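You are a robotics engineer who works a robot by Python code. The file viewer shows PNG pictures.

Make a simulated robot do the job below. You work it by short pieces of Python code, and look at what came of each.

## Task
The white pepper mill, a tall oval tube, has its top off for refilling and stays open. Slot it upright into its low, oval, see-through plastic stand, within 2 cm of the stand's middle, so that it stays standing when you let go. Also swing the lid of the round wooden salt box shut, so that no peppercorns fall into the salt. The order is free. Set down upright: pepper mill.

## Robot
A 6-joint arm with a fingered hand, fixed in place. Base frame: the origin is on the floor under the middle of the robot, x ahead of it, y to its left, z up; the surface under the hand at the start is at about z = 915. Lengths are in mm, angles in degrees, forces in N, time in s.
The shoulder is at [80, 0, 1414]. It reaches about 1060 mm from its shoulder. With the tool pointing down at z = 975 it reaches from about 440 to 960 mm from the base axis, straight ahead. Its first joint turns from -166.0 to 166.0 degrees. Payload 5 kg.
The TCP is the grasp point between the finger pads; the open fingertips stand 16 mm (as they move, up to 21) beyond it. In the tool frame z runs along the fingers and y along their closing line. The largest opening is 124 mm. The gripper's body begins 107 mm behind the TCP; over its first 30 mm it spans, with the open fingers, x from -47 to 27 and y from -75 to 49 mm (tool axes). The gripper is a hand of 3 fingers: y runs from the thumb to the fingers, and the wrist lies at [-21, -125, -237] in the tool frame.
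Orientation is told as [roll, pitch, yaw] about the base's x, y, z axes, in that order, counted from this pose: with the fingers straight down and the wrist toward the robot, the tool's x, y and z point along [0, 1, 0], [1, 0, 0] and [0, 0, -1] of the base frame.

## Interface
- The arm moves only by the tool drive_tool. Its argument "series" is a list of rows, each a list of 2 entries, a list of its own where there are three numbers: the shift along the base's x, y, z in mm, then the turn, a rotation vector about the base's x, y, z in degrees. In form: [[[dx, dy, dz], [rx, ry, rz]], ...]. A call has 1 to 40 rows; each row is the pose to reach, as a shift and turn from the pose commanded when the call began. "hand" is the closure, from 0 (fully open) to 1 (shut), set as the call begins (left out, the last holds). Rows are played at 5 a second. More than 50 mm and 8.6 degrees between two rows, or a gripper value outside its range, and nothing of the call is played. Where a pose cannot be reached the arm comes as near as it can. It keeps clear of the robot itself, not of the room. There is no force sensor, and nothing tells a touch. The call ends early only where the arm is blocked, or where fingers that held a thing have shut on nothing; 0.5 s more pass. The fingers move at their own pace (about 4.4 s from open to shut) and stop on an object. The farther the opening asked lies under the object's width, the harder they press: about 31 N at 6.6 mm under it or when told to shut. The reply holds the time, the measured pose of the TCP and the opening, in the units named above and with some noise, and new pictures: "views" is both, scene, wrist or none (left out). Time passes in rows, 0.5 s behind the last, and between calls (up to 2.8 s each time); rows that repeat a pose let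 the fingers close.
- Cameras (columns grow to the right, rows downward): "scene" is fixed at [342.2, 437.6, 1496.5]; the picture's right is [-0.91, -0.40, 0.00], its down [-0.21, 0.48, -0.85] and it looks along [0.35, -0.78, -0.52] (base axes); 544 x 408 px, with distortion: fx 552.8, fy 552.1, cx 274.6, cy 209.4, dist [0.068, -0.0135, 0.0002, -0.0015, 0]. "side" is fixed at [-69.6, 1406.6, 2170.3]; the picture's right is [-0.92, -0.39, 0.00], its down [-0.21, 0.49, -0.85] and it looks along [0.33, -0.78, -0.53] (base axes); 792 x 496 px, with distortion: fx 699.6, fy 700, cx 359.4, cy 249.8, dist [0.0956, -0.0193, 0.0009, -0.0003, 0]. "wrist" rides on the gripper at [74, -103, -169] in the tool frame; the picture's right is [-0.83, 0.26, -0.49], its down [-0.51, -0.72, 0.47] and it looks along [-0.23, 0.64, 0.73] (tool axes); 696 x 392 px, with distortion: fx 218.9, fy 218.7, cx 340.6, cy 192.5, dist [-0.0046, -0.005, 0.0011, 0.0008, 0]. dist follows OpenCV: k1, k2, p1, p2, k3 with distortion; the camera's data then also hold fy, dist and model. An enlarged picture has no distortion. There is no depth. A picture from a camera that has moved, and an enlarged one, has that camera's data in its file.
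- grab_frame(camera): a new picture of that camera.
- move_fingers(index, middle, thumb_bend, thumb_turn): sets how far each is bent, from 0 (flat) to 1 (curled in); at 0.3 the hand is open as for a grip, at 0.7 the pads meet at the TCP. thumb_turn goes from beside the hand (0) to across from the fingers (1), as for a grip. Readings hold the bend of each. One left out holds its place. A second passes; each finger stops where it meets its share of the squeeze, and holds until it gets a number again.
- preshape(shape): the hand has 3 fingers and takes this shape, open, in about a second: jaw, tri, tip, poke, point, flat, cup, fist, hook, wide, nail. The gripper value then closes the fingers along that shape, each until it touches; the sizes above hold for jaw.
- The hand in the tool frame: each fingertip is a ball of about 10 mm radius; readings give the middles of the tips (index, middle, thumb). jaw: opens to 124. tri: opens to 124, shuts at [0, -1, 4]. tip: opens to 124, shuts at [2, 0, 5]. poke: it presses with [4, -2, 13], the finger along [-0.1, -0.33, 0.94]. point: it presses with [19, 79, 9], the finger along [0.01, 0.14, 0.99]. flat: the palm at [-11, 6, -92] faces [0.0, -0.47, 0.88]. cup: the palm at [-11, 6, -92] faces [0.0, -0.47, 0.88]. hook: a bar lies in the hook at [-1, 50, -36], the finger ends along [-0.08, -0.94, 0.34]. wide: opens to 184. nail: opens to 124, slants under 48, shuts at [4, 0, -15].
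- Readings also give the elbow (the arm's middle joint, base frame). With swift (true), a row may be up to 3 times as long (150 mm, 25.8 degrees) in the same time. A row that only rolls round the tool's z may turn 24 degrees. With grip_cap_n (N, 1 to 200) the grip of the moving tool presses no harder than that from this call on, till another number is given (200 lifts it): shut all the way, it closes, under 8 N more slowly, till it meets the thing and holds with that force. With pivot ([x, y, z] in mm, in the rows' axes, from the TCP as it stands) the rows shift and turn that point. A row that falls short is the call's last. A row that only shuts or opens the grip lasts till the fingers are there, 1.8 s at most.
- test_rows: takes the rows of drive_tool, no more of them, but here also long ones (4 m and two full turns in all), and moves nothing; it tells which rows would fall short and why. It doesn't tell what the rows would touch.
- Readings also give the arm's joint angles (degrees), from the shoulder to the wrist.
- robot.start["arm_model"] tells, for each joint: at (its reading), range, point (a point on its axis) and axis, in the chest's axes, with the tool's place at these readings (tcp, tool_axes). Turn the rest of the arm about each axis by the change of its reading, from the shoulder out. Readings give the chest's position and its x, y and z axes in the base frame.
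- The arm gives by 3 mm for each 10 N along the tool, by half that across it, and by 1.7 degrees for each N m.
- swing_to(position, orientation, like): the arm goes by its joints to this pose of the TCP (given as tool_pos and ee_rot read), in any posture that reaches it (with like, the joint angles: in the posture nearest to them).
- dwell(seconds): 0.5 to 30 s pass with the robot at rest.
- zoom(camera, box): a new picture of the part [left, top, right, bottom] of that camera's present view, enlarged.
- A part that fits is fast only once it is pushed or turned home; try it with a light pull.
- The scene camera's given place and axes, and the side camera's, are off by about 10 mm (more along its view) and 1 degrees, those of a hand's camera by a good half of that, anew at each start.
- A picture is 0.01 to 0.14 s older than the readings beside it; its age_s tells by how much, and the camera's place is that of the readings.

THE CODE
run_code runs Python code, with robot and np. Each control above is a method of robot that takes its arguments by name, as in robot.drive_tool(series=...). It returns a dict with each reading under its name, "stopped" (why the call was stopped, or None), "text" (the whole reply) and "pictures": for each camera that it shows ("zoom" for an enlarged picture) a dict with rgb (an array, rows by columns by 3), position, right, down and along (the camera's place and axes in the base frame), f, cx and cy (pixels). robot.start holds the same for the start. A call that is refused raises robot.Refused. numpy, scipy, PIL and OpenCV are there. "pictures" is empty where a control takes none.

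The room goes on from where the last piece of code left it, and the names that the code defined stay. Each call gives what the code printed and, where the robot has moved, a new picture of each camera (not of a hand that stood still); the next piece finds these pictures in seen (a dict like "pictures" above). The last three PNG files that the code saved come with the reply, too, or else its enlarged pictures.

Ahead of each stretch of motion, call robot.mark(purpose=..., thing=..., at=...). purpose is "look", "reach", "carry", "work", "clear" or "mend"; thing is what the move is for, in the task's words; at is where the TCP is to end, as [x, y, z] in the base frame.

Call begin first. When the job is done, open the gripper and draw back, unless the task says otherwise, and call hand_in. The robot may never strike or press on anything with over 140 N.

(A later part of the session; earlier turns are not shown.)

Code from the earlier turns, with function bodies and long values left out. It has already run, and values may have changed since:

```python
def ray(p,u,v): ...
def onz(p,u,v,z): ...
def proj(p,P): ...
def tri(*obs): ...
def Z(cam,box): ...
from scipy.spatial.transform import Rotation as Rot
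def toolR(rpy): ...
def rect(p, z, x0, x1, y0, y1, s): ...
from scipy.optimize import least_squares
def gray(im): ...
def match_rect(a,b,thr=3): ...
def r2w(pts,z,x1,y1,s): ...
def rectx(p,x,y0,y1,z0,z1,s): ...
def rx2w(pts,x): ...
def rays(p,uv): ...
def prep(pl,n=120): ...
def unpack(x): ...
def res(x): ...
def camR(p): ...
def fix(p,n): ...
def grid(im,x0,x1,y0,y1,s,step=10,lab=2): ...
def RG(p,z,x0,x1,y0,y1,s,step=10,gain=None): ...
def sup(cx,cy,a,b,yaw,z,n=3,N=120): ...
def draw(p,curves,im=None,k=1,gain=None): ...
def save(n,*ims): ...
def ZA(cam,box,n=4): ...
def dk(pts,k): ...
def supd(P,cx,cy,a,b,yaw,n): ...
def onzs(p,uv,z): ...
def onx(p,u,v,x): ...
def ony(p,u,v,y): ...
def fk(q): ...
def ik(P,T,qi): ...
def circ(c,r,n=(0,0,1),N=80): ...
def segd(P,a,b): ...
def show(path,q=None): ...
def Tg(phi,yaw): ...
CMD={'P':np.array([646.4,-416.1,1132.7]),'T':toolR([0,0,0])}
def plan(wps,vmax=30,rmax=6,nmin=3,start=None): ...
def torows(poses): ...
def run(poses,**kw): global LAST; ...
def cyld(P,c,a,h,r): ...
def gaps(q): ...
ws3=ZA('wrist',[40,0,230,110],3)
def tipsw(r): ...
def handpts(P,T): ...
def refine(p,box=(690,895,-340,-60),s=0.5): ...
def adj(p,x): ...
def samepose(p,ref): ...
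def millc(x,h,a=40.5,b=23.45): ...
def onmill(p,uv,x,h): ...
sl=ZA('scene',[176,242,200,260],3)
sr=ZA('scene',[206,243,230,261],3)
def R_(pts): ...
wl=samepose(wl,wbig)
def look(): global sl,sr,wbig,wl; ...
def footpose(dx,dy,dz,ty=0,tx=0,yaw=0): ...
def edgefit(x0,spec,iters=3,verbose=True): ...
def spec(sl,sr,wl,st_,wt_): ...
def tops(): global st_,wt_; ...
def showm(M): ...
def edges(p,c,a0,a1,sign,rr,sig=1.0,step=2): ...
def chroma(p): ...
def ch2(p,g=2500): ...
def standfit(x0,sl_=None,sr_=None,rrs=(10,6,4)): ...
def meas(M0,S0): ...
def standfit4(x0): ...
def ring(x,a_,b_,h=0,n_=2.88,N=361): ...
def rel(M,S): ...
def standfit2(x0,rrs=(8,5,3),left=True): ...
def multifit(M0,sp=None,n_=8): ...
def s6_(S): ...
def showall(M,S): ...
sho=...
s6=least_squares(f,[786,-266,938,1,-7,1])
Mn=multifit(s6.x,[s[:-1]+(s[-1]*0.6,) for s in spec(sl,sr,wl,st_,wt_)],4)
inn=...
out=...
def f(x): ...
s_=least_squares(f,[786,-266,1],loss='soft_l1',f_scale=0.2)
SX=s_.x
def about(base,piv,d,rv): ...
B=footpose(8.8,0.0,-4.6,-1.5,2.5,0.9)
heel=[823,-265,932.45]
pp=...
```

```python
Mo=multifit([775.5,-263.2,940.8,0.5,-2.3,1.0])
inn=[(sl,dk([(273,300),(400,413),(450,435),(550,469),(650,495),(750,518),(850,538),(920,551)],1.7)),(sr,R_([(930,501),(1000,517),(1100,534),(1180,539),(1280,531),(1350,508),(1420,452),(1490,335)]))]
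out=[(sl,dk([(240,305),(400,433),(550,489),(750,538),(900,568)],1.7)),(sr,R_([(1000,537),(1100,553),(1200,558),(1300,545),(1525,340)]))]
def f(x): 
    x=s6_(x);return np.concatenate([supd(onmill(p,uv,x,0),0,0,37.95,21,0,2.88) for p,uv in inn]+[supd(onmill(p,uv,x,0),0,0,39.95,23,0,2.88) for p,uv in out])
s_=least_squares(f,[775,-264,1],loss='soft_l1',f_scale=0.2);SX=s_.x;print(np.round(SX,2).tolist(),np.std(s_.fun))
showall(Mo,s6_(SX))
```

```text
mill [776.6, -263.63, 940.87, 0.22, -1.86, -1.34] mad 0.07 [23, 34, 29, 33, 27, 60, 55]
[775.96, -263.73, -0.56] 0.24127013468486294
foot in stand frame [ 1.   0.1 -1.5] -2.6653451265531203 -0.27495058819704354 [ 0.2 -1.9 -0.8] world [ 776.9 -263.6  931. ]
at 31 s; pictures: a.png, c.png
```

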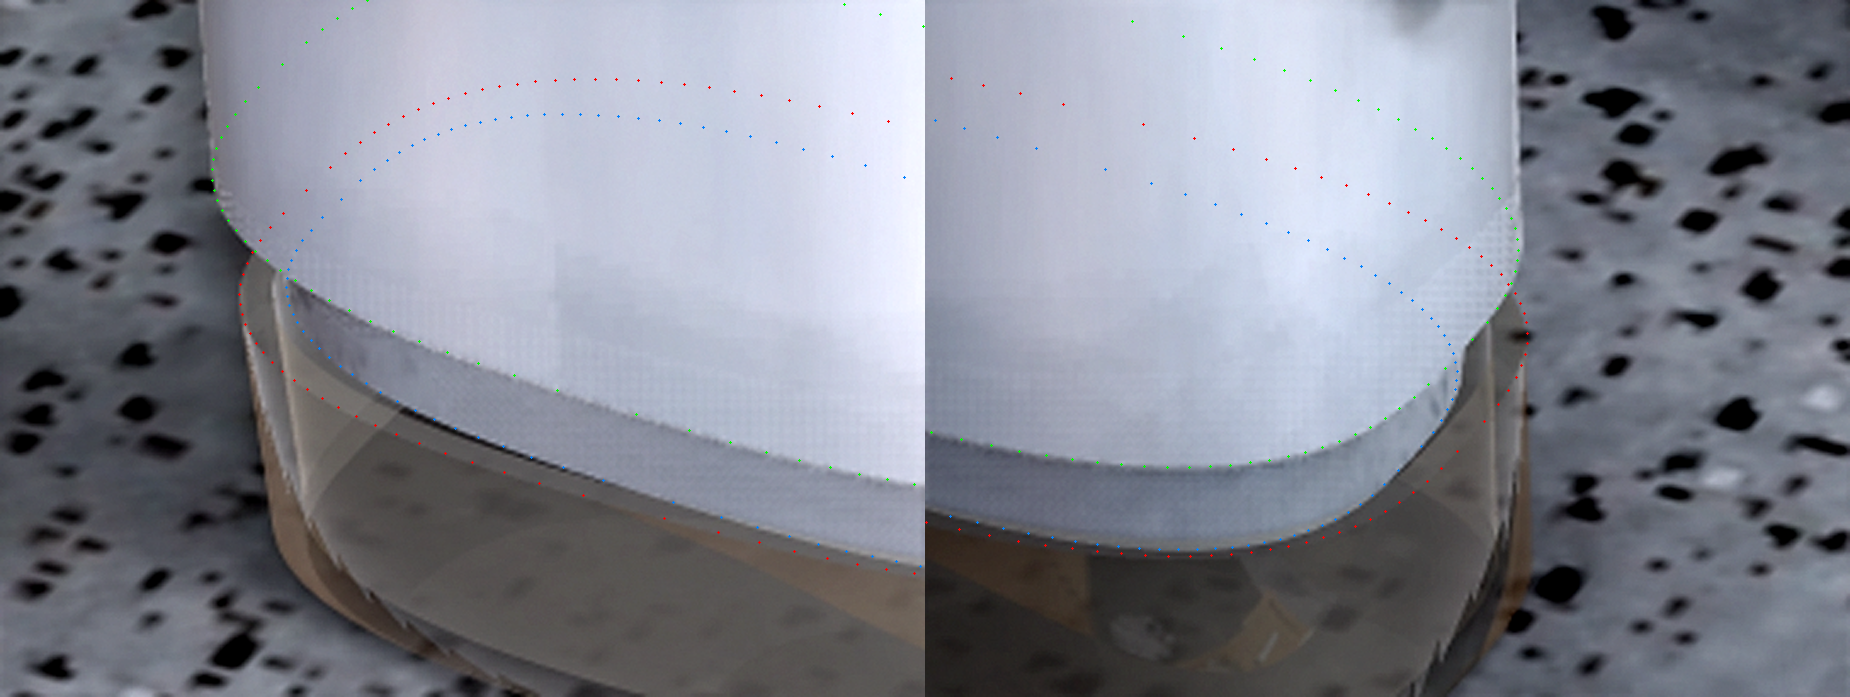

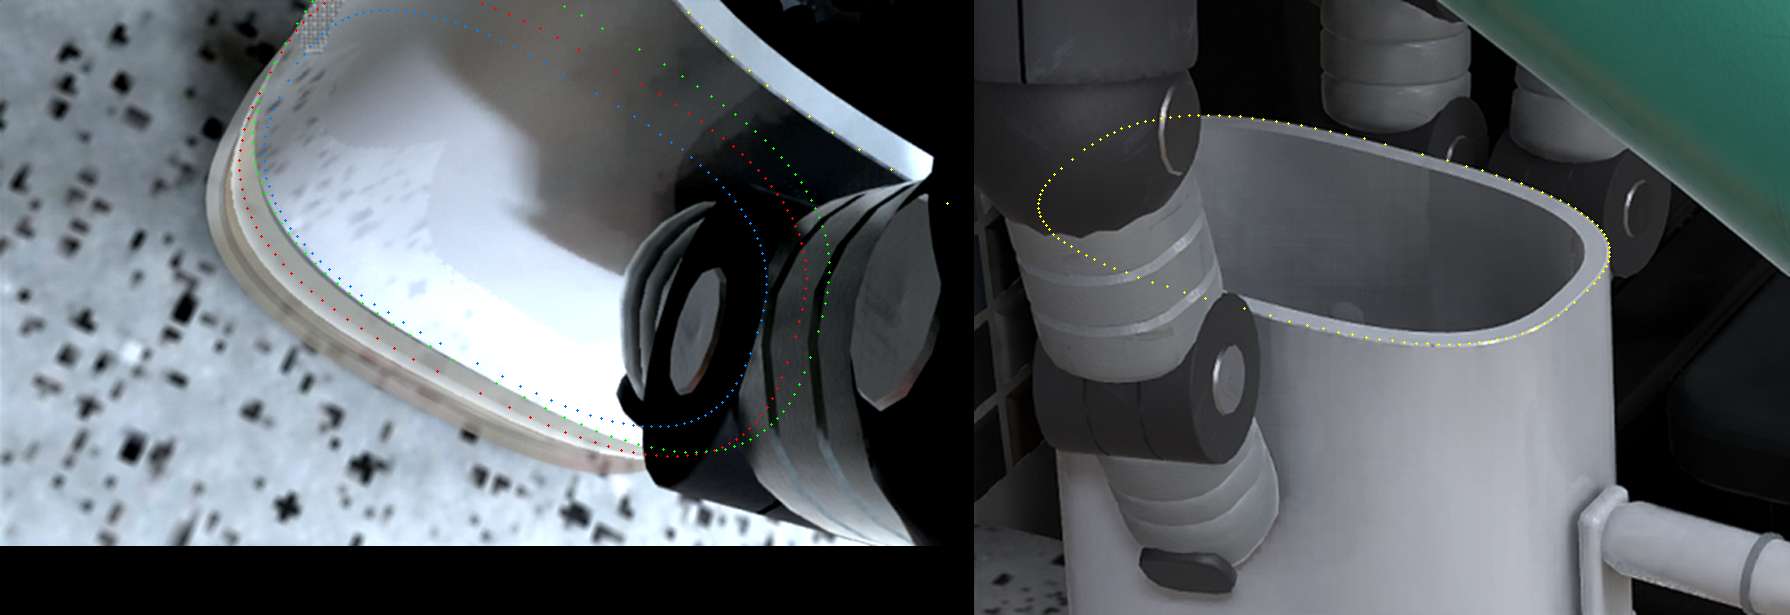

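```python
B=(CMD['P'].copy(),CMD['T'].copy());toe=[740,-263.6,930]
r=run([about(B,toe,[0,0,1.8],[0,0,0]),about(B,toe,[-0.6,-0.1,2.6],[-0.2,0,0.3]),about(B,toe,[-1.6,-0.3,2.6],[-0.2,0,0.5])])
look();tops();Mp=multifit([774.5,-263.6,942.2,0.1,-1.7,-0.8],n_=12);SX=standfit([774.2,-263.7,-0.5]);showall(Mp,s6_(SX))
```

```text
stopped None cmd [ 773.  -266.2 1016.7]
clock: 32.2
tool_pos: [772.5, -265.4, 1016.4]
ee_rot: [-0.6, 0.6, -89.2]
finger_gap: 37.7
shape: jaw
bend: [0.59, 0.59, 0.57, 1.0]
fingertips: [[8.3, 27.2, 4.5], [-15.1, 26.9, 3.9], [1.6, -33.4, 3.2]]
joint angles: [12.1, 47.0, 0.0, 64.2, -36.2, -100.1, 66.7]
elbow: [403.1, -71.3, 1160.4]
joints allow a turn about the tool's z of: [30.0, -150.0]
chest position: [0.4, 0.4, 1413.0]
chest axes: [[1.0, 0.0, -0.0001], [0.0, 1.0, 0.0001], [0.0001, -0.0001, 1.0]]
n 1091 shift [ 0.2 -0.   0. ] [0.71, 0.22, 0.61, -0.01, 0.1, 0.03] 0.12407052835170948
by hand [ 771.1 -264.6  942.4] [0.6 0.4 1.7]
mill [771.41, -263.91, 942.25, 0.38, 0.67, -0.17] mad 0.07 [26, 37, 26, 38, 26, 64, 55]
stand [772.43, -264.01, -0.36] 0.03 [26, 45]
foot in stand frame [-1.1  0.2 -0.1] -0.5660644510089697 0.3730335376372978 [0.4 0.7 0.2] world [ 771.3 -263.8  932.4]
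at 32 s; pictures: scene, wrist, side, a.png, c.png
```

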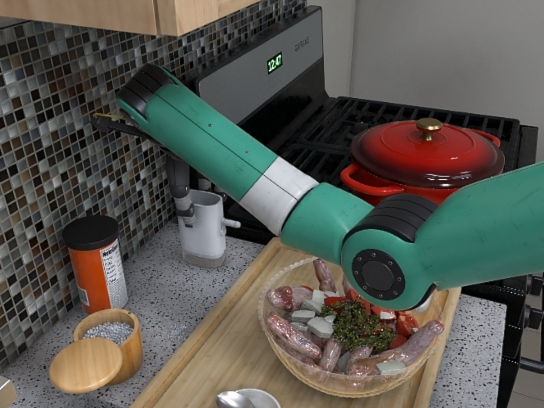

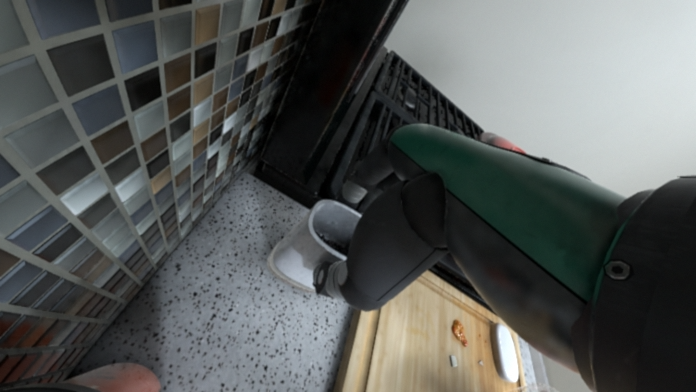

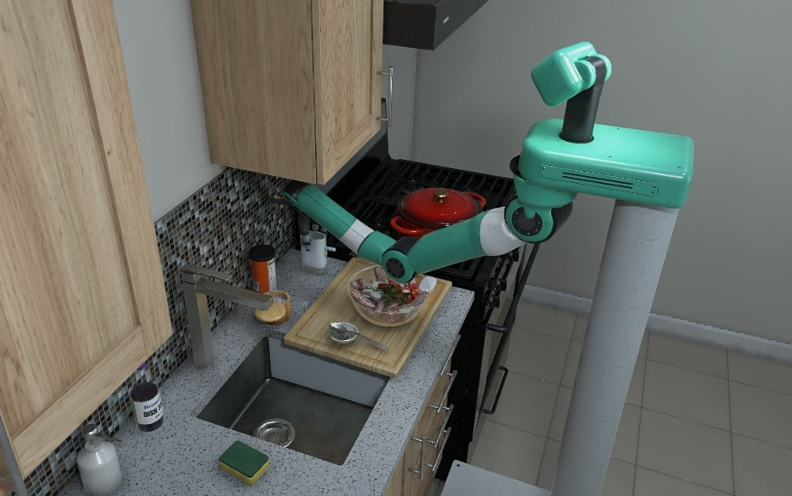

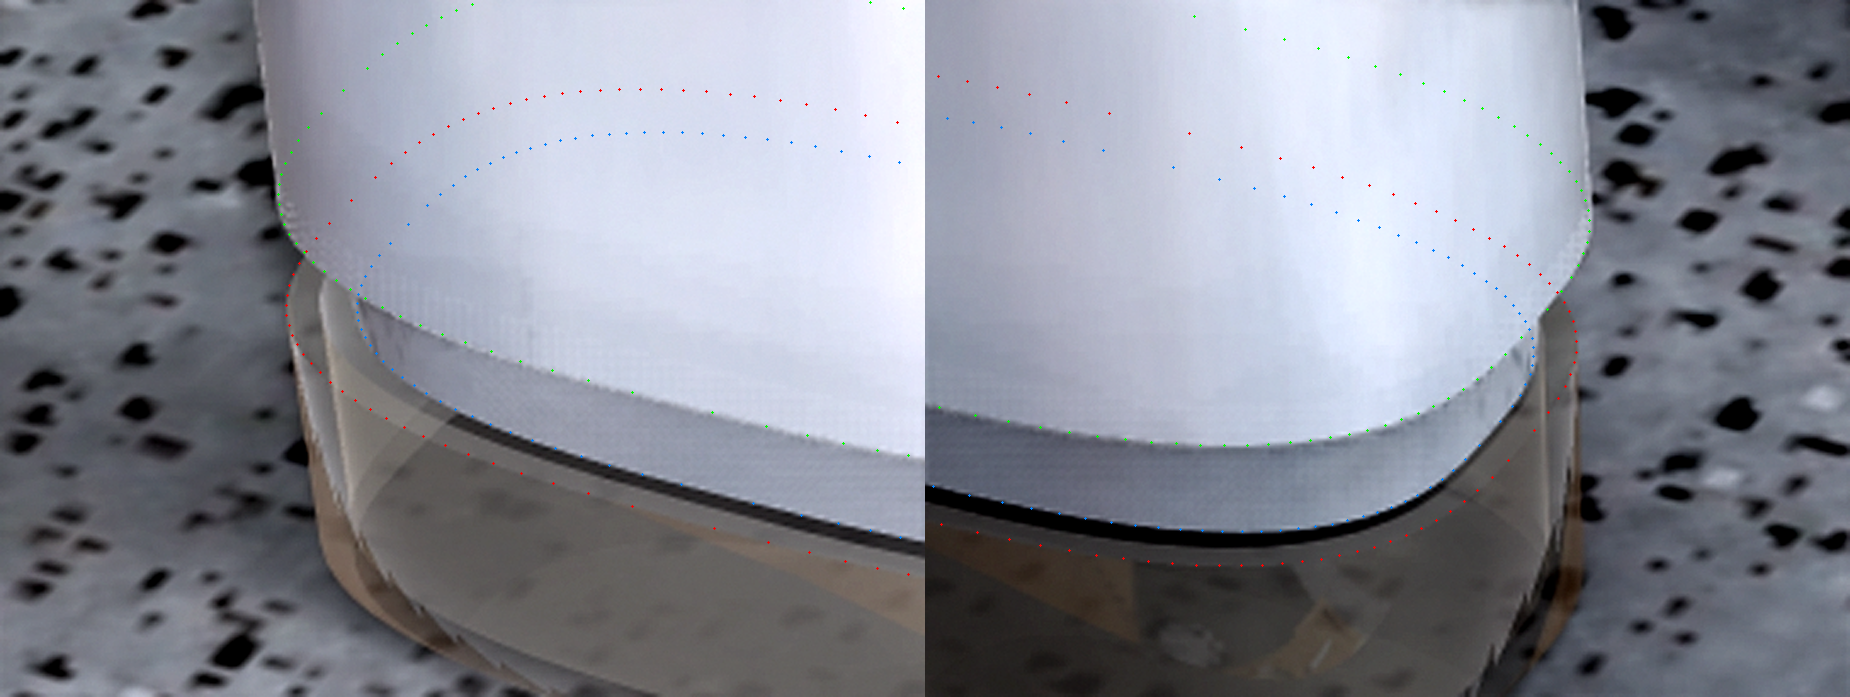

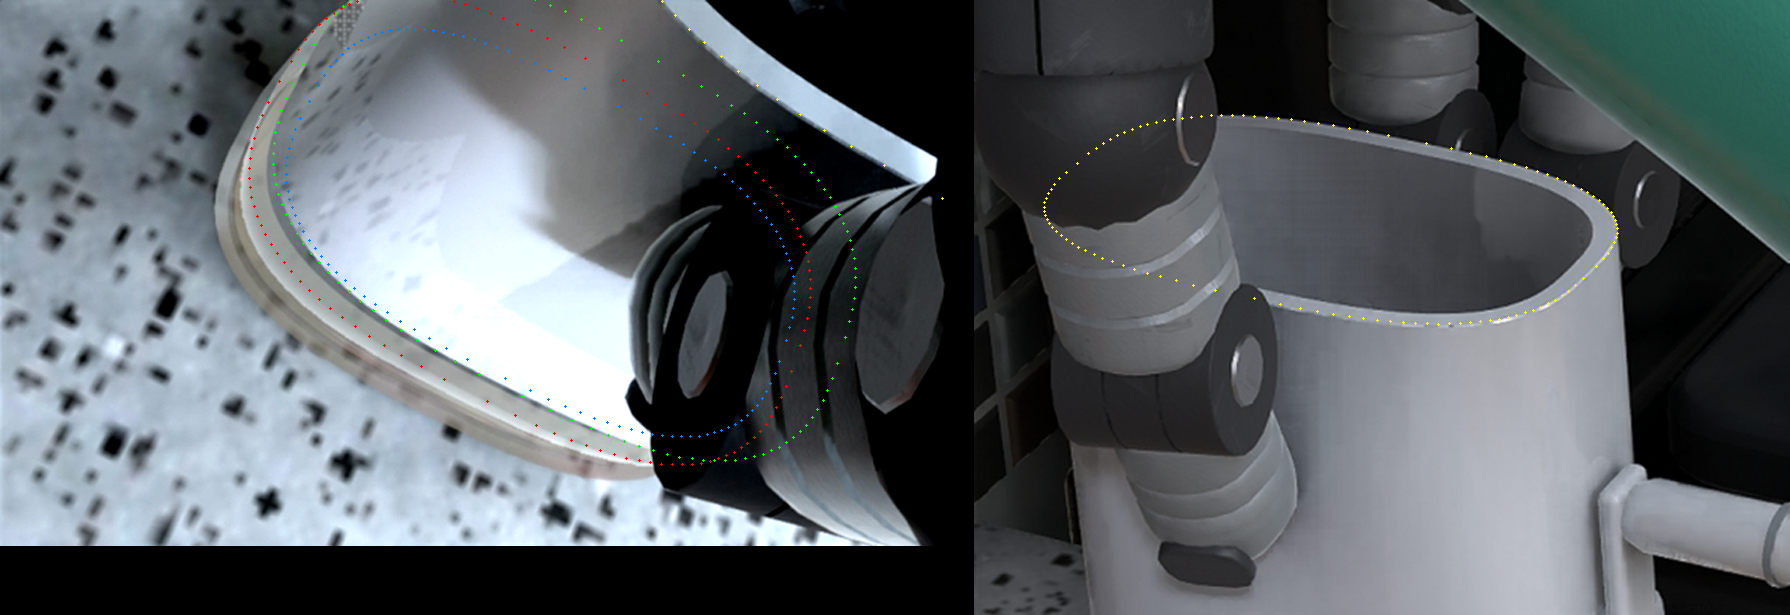

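```python
B=(CMD['P'].copy(),CMD['T'].copy());cen=[771.3,-263.8,932.4]
r=run([about(B,cen,[0.6,0,0.1],[-0.1,0.15,0]),about(B,cen,[1.3,-0.1,0.2],[-0.3,0.3,-0.1])])
look();tops();Mq=multifit([773.2,-264,942.3,0.1,1.0,-0.3],n_=12);SX=standfit([773.4,-264.0,-0.4]);showall(Mq,s6_(SX))
```

```text
stopped None cmd [ 774.7 -265.9 1016.9]
clock: 33.0
tool_pos: [774.7, -267.6, 1016.5]
ee_rot: [-1.0, 0.0, -89.2]
finger_gap: 37.6
shape: jaw
bend: [0.59, 0.59, 0.57, 1.0]
fingertips: [[8.3, 27.2, 4.5], [-15.1, 26.9, 3.9], [1.6, -33.4, 3.2]]
joint angles: [11.9, 47.4, 0.0, 63.2, -36.8, -99.7, 66.9]
elbow: [405.7, -69.3, 1162.2]
joints allow a turn about the tool's z of: [30.0, -150.0]
chest position: [0.4, 0.5, 1413.0]
chest axes: [[1.0, 0.0, -0.0001], [0.0, 1.0, 0.0], [0.0001, 0.0, 1.0]]
n 1066 shift [-0.1  1.7  0. ] [0.36, 1.01, -1.15, 0.09, 0.12, -0.01] 0.11738526405642788
by hand [ 772.4 -266.3  942.3] [0.1 0.8 1.7]
mill [772.41, -265.05, 942.85, -0.19, 1.13, -0.06] mad 0.09 [25, 38, 26, 38, 20, 59, 55]
stand [773.44, -264.39, -0.51] 0.02 [27, 45]
foot in stand frame [-1.2 -0.7  0.5] -0.23449651885641742 1.2321500079885936 [-0.2  1.1  0.5] world [ 772.2 -265.1  932.9]
at 33 s; pictures: scene, wrist, side, a.png, c.png
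```

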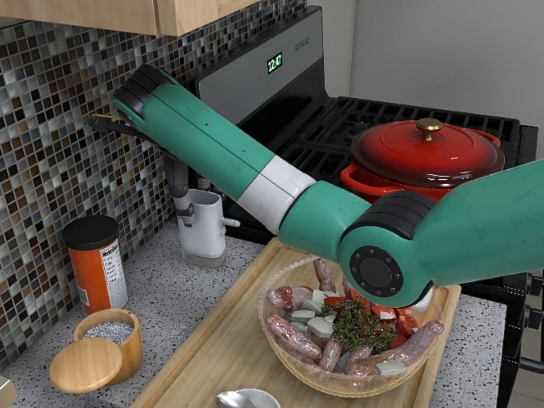

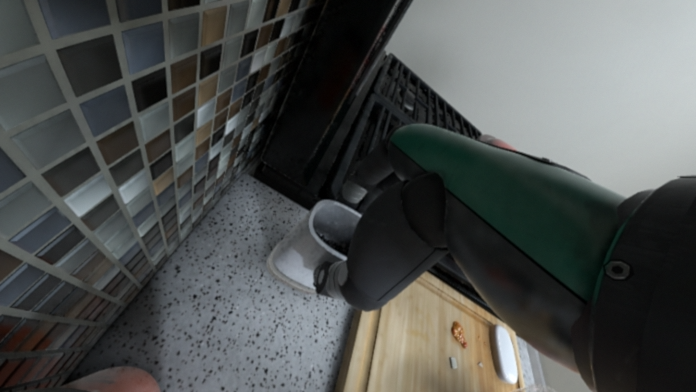

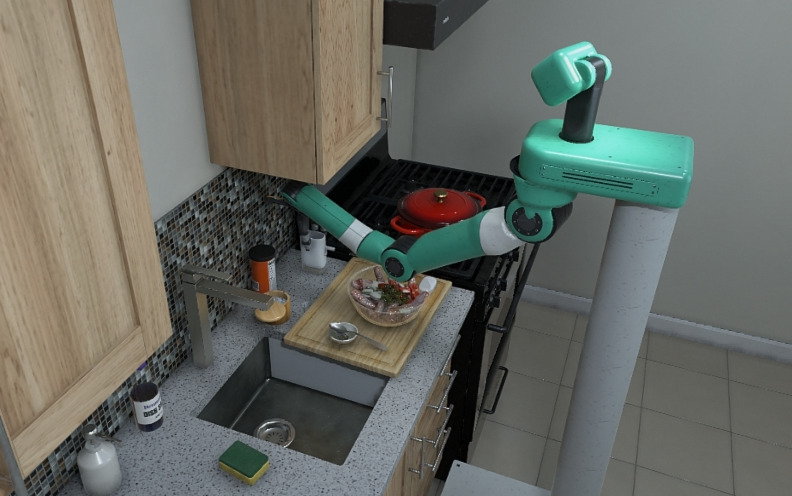

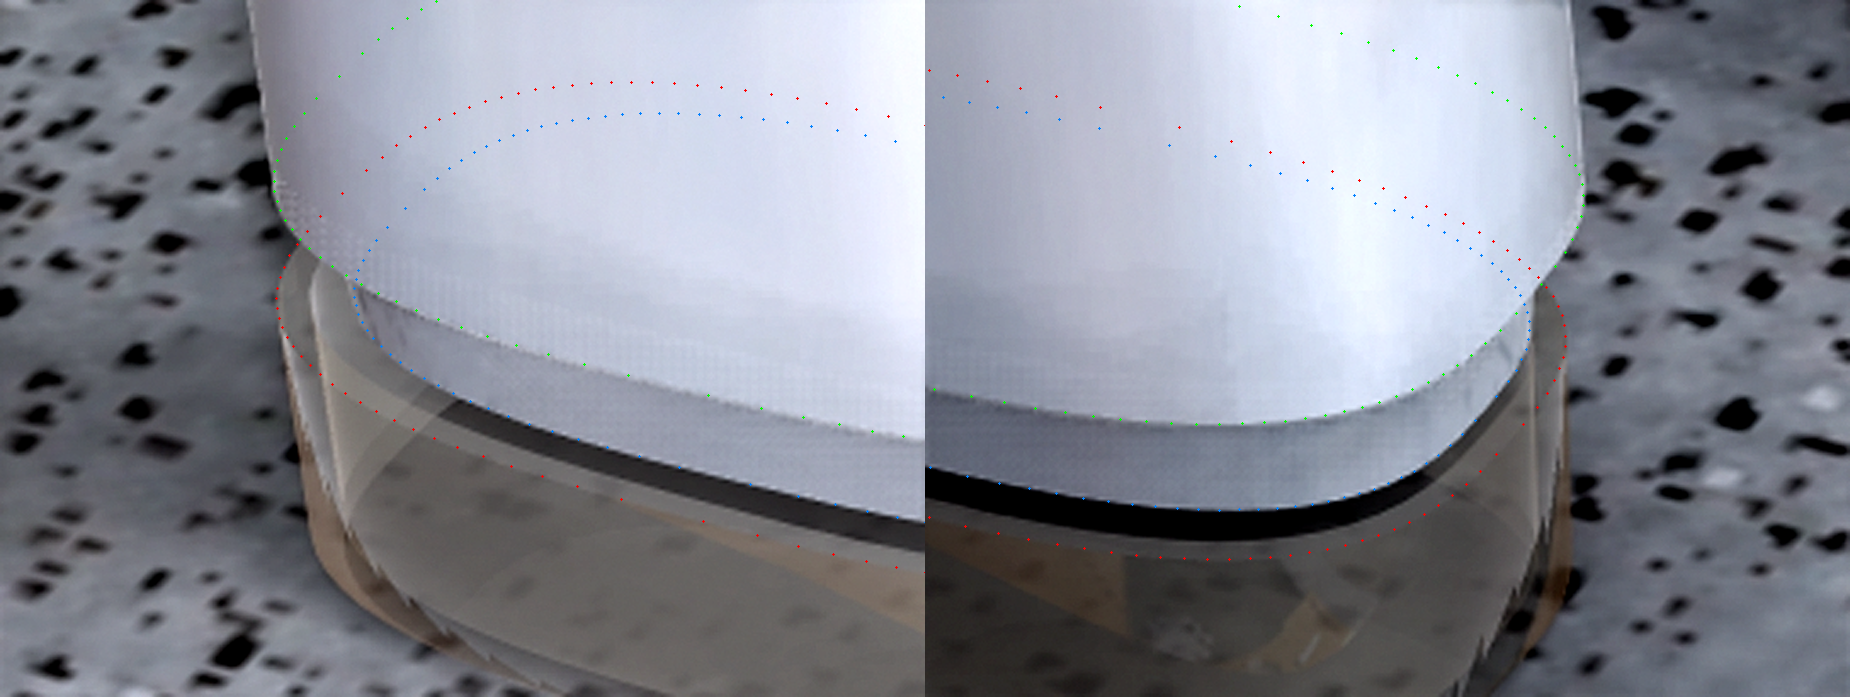

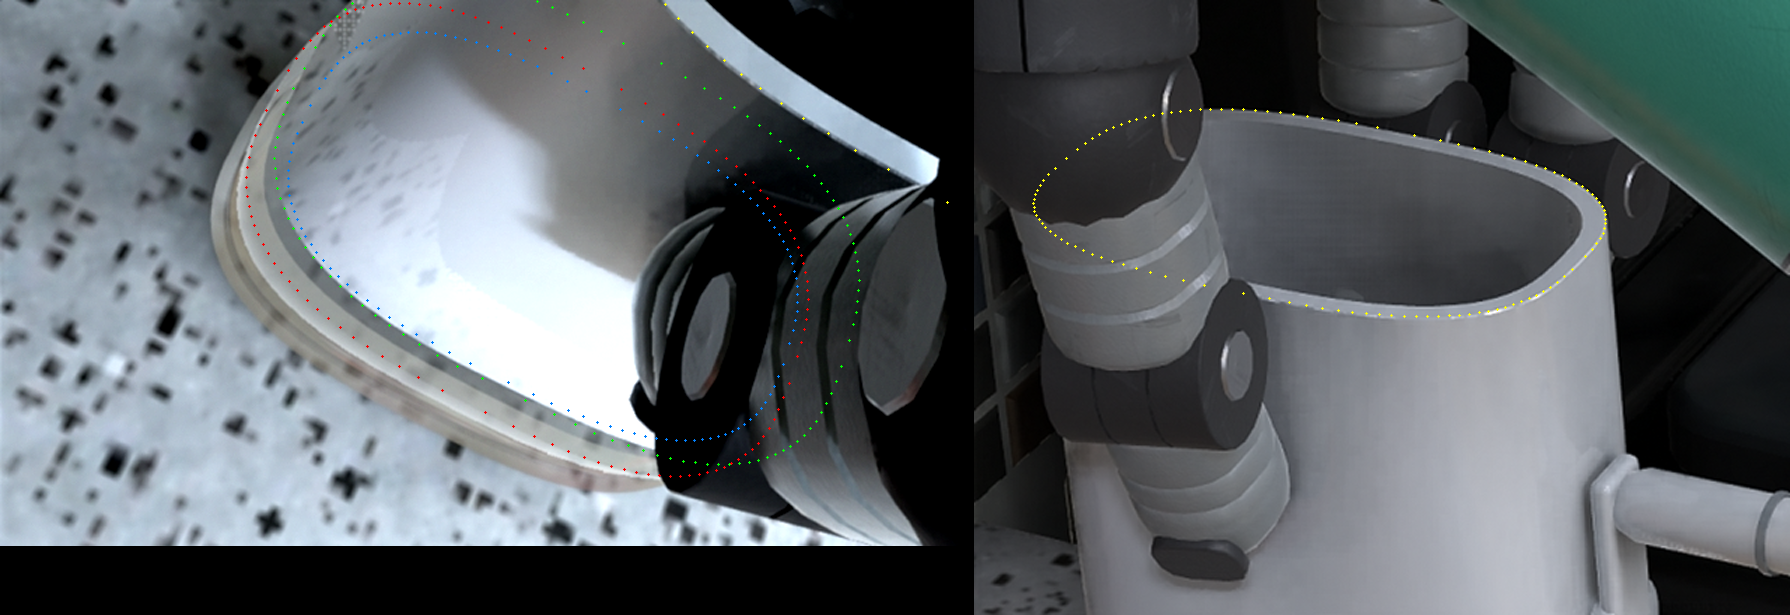

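```python
robot.mark(purpose='carry',thing='pepper mill',at=[774.5,-265.7,1016])
B=(CMD['P'].copy(),CMD['T'].copy());cen=[772.2,-265.1,932.9]
r=run([about(B,cen,[0.2,0.2,0.7],[0.1,-0.6,-0.2]),about(B,cen,[1.2,0.4,0.6],[0.15,-1.05,-0.4])])
look();tops();Mr=multifit([773.2,-264.5,943.4,0,0.1,-0.4],n_=12);SX=standfit(SX);showall(Mr,s6_(SX))
```

```text
stopped None cmd [ 774.4 -265.7 1017.6]
clock: 33.7
tool_pos: [774.7, -266.4, 1016.8]
ee_rot: [-0.2, 0.2, -89.5]
finger_gap: 37.7
shape: jaw
bend: [0.59, 0.59, 0.57, 1.0]
fingertips: [[8.3, 27.2, 4.5], [-15.1, 26.9, 3.9], [1.6, -33.4, 3.2]]
joint angles: [12.0, 46.9, 0.0, 64.3, -36.4, -99.8, 67.3]
elbow: [404.1, -68.9, 1156.4]
joints allow a turn about the tool's z of: [30.0, -150.0]
chest position: [0.4, 0.5, 1413.0]
chest axes: [[1.0, 0.0, -0.0001], [0.0, 1.0, 0.0], [0.0001, 0.0, 1.0]]
n 1030 shift [-0.7  0.4  0. ] [-0.36, 0.34, -1.06, -0.02, 0.11, 0.08] 0.1205669397043676
by hand [ 773.3 -265.1  943.2] [ 0.3 -0.   1.3]
mill [772.52, -264.65, 943.25, -0.01, 0.53, 0.04] mad 0.09 [25, 36, 27, 37, 18, 59, 55]
stand [773.41, -264.39, -0.48] 0.02 [27, 45]
foot in stand frame [-1.  -0.3  0.9] 0.5610863325621266 1.2405288962705752 [-0.   0.5  0.5] world [ 772.4 -264.6  933.4]
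at 34 s; pictures: scene, wrist, side, a.png, c.png
```

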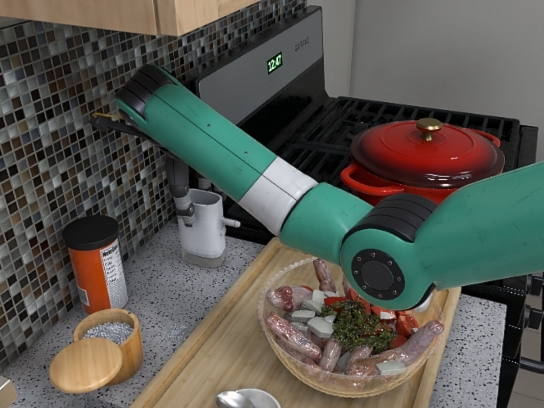

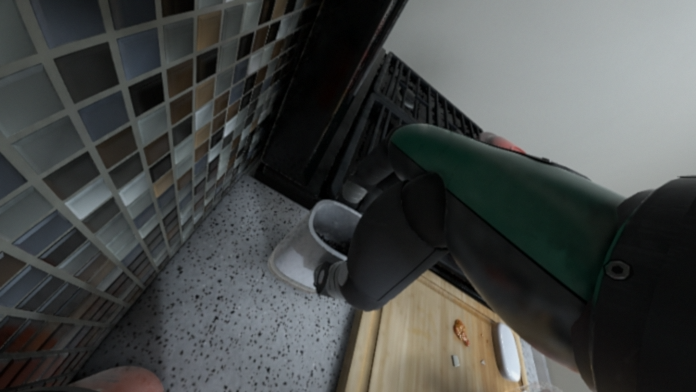

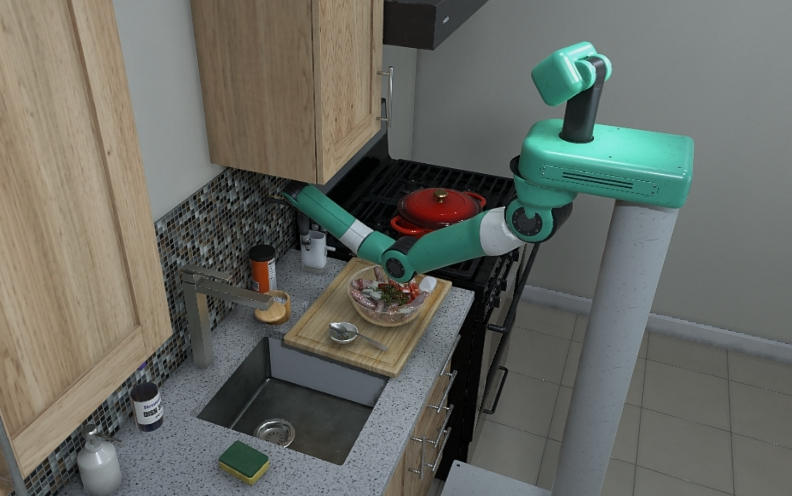

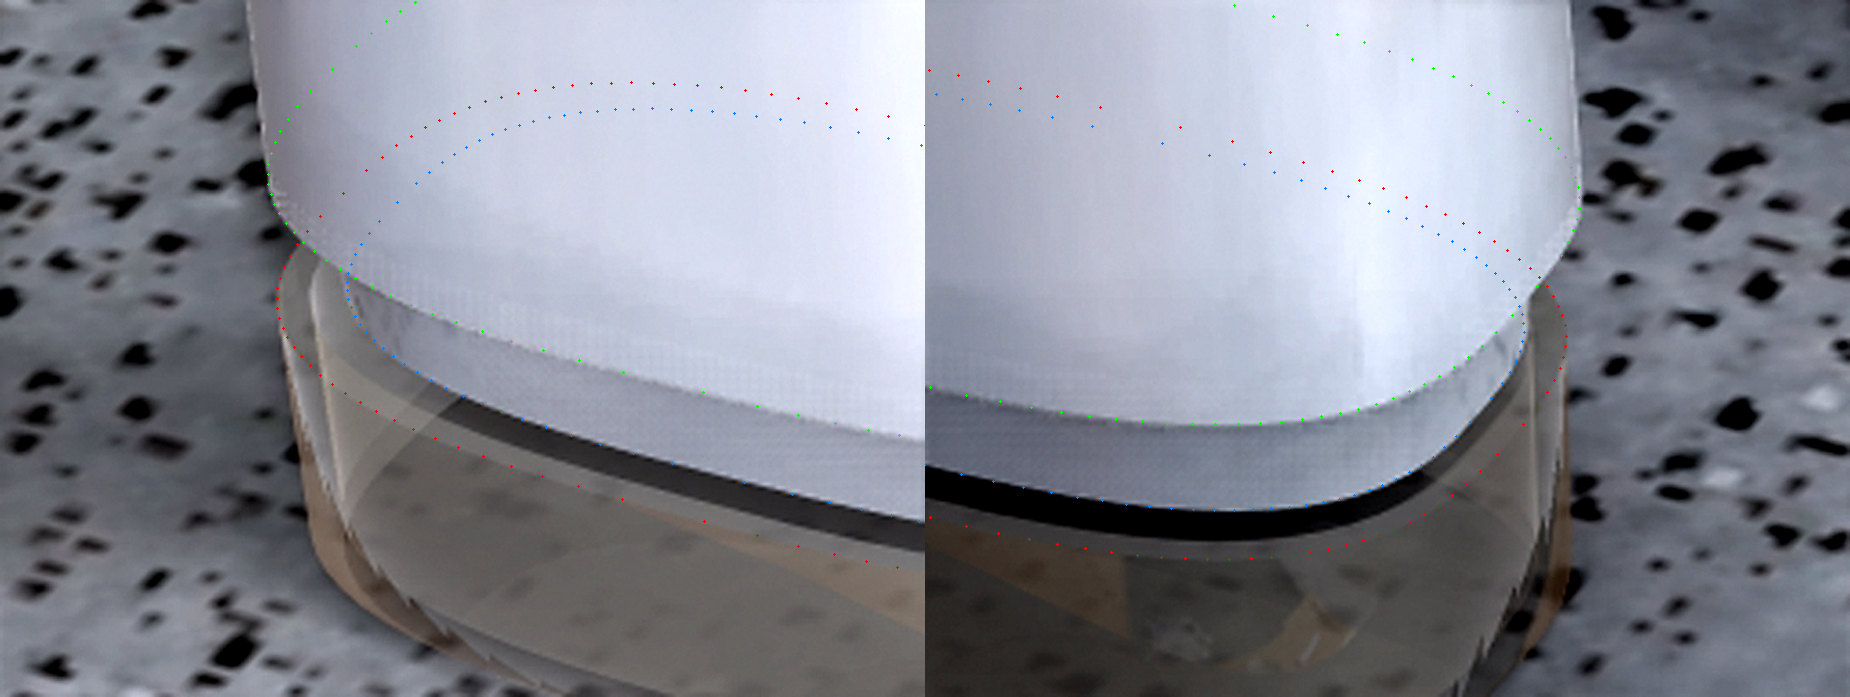

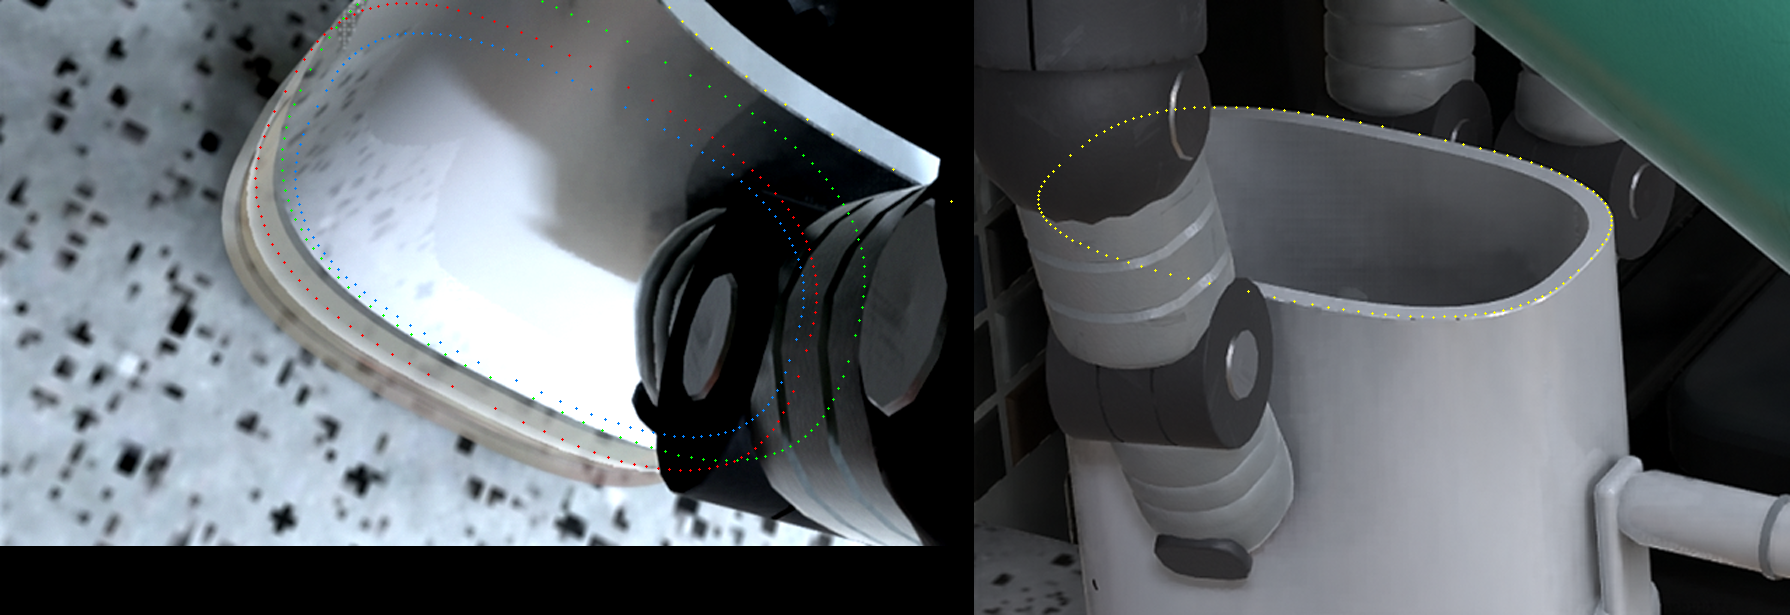

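```python
B=(CMD['P'].copy(),CMD['T'].copy());cen=[772.4,-264.6,933.4]
r=run([about(B,cen,[0.75,0.3,-0.2],[0,-0.25,-0.3]),about(B,cen,[0.8,0.3,-1.6],[0,-0.25,-0.3])])
look();tops();Ms=multifit([773.2,-264.4,942.3,0,0.1,-0.3],n_=12);SX=standfit(SX,rrs=(5,3));showall(Ms,s6_(SX))
```

```text
stopped None cmd [ 774.8 -265.4 1016. ]
clock: 34.3
tool_pos: [774.6, -265.5, 1015.0]
ee_rot: [0.0, 0.1, -90.1]
finger_gap: 37.7
shape: jaw
bend: [0.59, 0.59, 0.57, 1.0]
fingertips: [[8.3, 27.2, 4.5], [-15.1, 26.9, 3.9], [1.6, -33.4, 3.2]]
joint angles: [11.9, 47.0, 0.0, 64.0, -36.5, -99.9, 68.0]
elbow: [404.1, -68.9, 1156.4]
joints allow a turn about the tool's z of: [30.0, -150.0]
chest position: [0.4, 0.5, 1413.0]
chest axes: [[1.0, 0.0, -0.0001], [0.0, 1.0, 0.0], [0.0001, 0.0, 1.0]]
n 1035 shift [1.5 2.  0. ] [1.73, 1.55, -0.64, 0.06, 0.06, -0.05] 0.12602489788238103
by hand [ 773.3 -264.2  941.9] [ 0.3 -0.2  0.9]
mill [773.02, -263.52, 942.15, 0.04, 0.23, -0.28] mad 0.07 [27, 37, 27, 38, 27, 58, 55]
stand [773.47, -264.28, -0.51] 0.02 [27, 44]
foot in stand frame [-0.5  0.8 -0.2] -0.3475038063660349 -0.056576465265266045 [0.  0.2 0.2] world [ 773.  -263.5  932.2]
at 34 s; pictures: scene, wrist, side, a.png, c.png
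```

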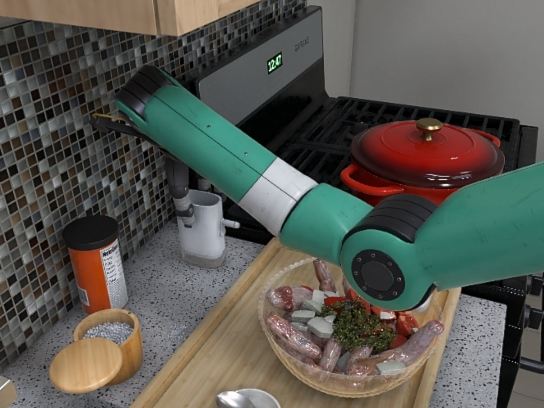

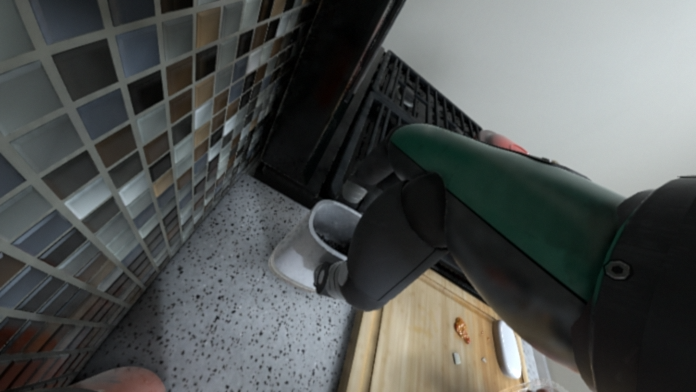

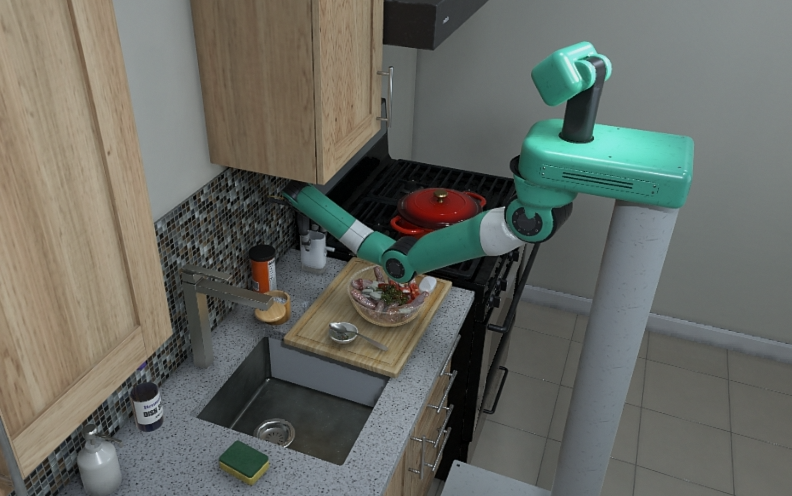

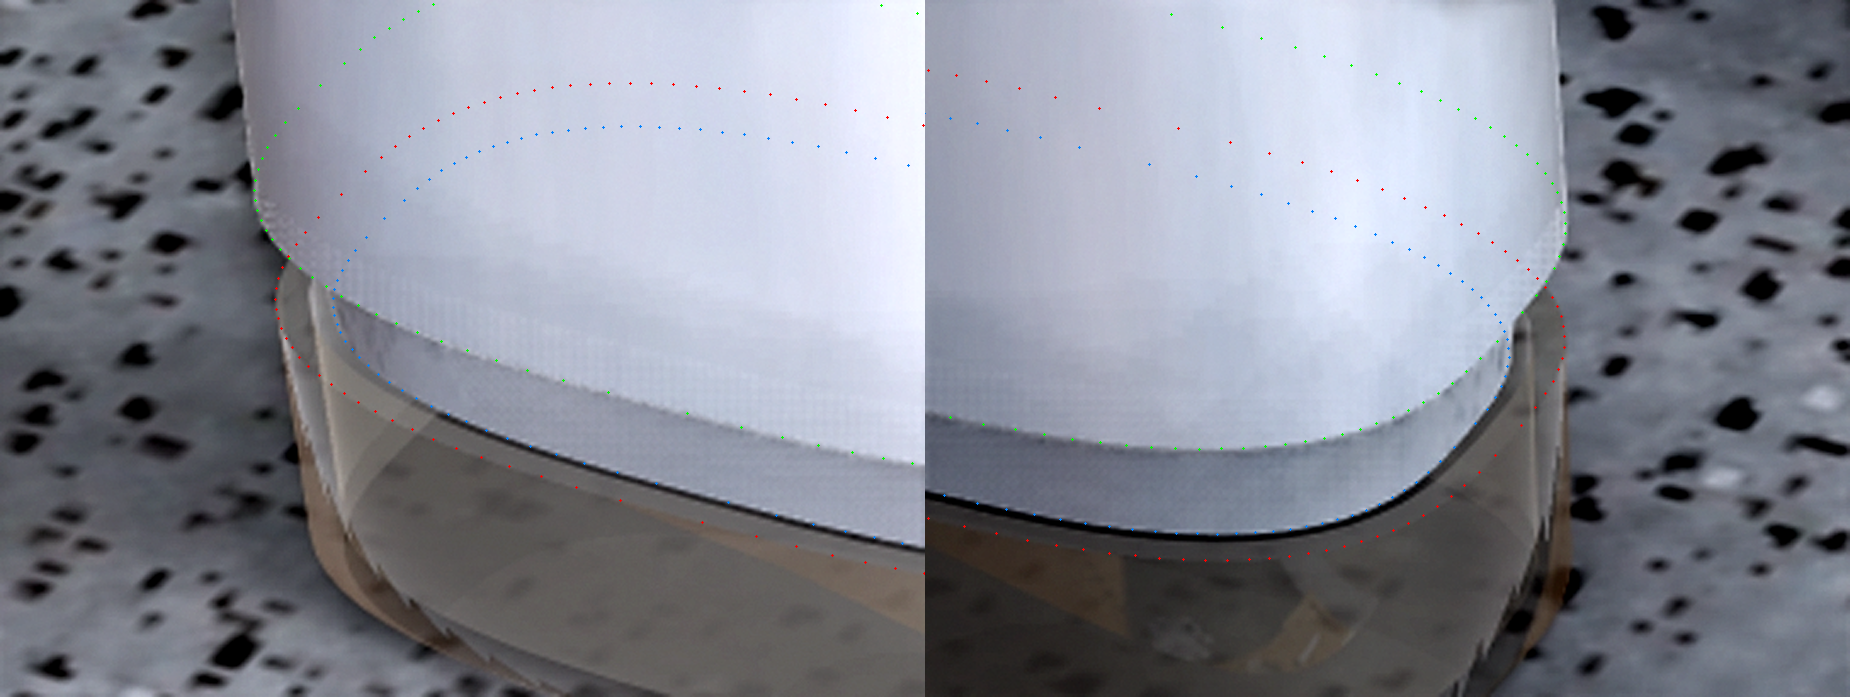

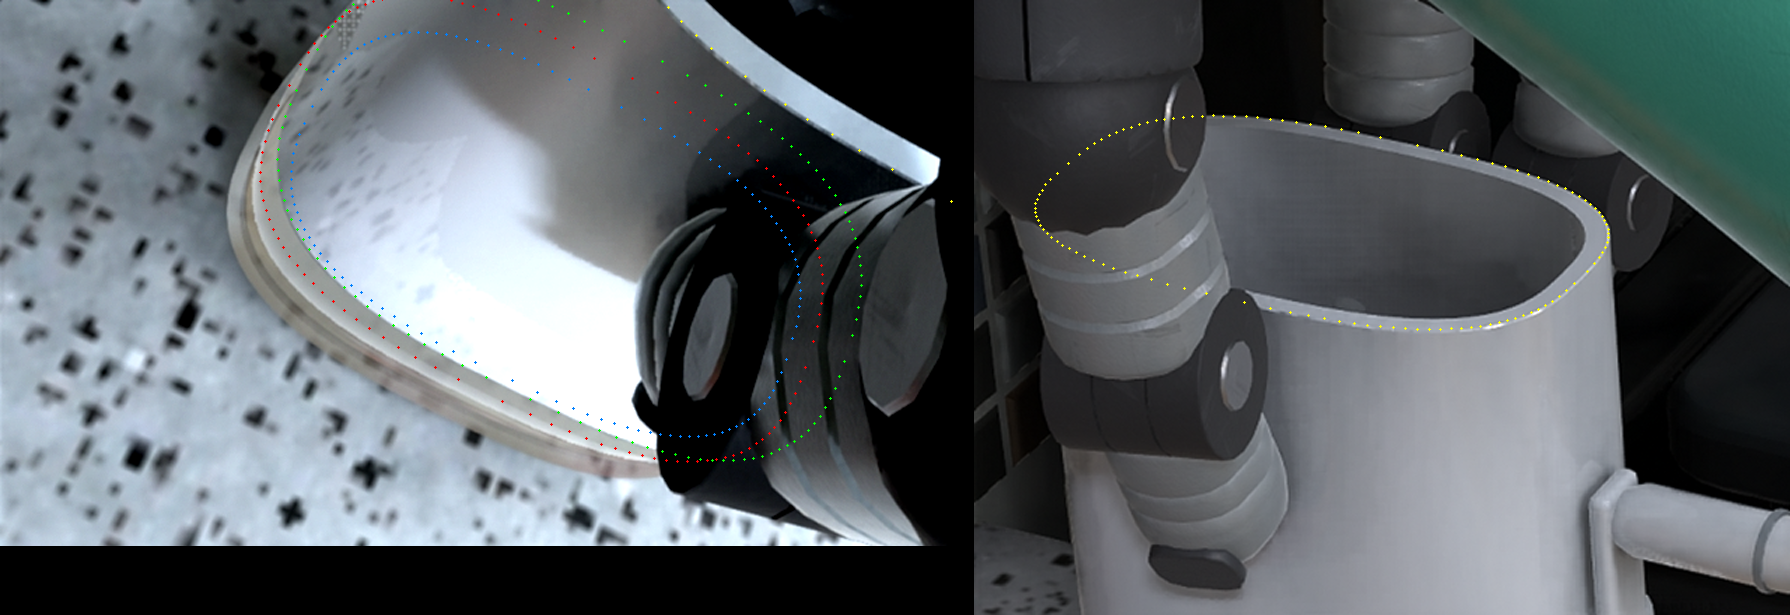

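```python
robot.mark(purpose='clear',thing='pepper mill',at=[765,-262,1075])
r=run([(CMD['P'],CMD['T'])],hand=0.4)
look();tops();Mt=multifit(Ms,n_=10);SX=standfit(SX,rrs=(5,3));showall(Mt,s6_(SX))
sb1=ZA('scene',[40,295,160,405],2);db1=ZA('side',[245,283,301,330],2)
save('b.png',draw(sb1,[],k=1.7),draw(ws3,[],k=1.5))
```

```text
stopped None cmd [ 774.8 -265.4 1016. ]
clock: 35.9
tool_pos: [774.6, -265.5, 1014.7]
ee_rot: [-0.1, 0.1, -90.1]
finger_gap: 73.6
shape: jaw
bend: [0.46, 0.46, 0.47, 0.99]
fingertips: [[9.3, 45.6, 4.7], [-16.6, 47.3, 5.5], [0.1, -49.2, 2.7]]
joint angles: [11.9, 47.0, 0.0, 63.9, -36.5, -99.9, 68.0]
elbow: [403.2, -67.4, 1155.7]
joints allow a turn about the tool's z of: [30.0, -150.0]
chest position: [0.4, 0.5, 1413.0]
chest axes: [[1.0, 0.0, 0.0], [0.0, 1.0, 0.0], [0.0, 0.0, 1.0]]
n 955 shift [1.5 2.1 0. ] [1.64, 1.61, -0.56, 0.07, 0.03, -0.05] 0.12455880535547742
by hand [ 773.3 -264.2  941.6] [ 0.3 -0.1  0.9]
mill [773.17, -262.84, 942.1, 0.3, 0.22, -0.47] mad 0.09 [25, 38, 27, 38, 22, 61, 55]
stand [773.56, -263.84, -0.82] 0.07 [19, 44]
foot in stand frame [-0.4  1.  -0.2] -0.43633267247003005 -0.057204123959536446 [0.3 0.2 0.3] world [ 773.1 -262.8  932.2]
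at 36 s; pictures: scene, wrist, side, a.png, c.png, b.png
```

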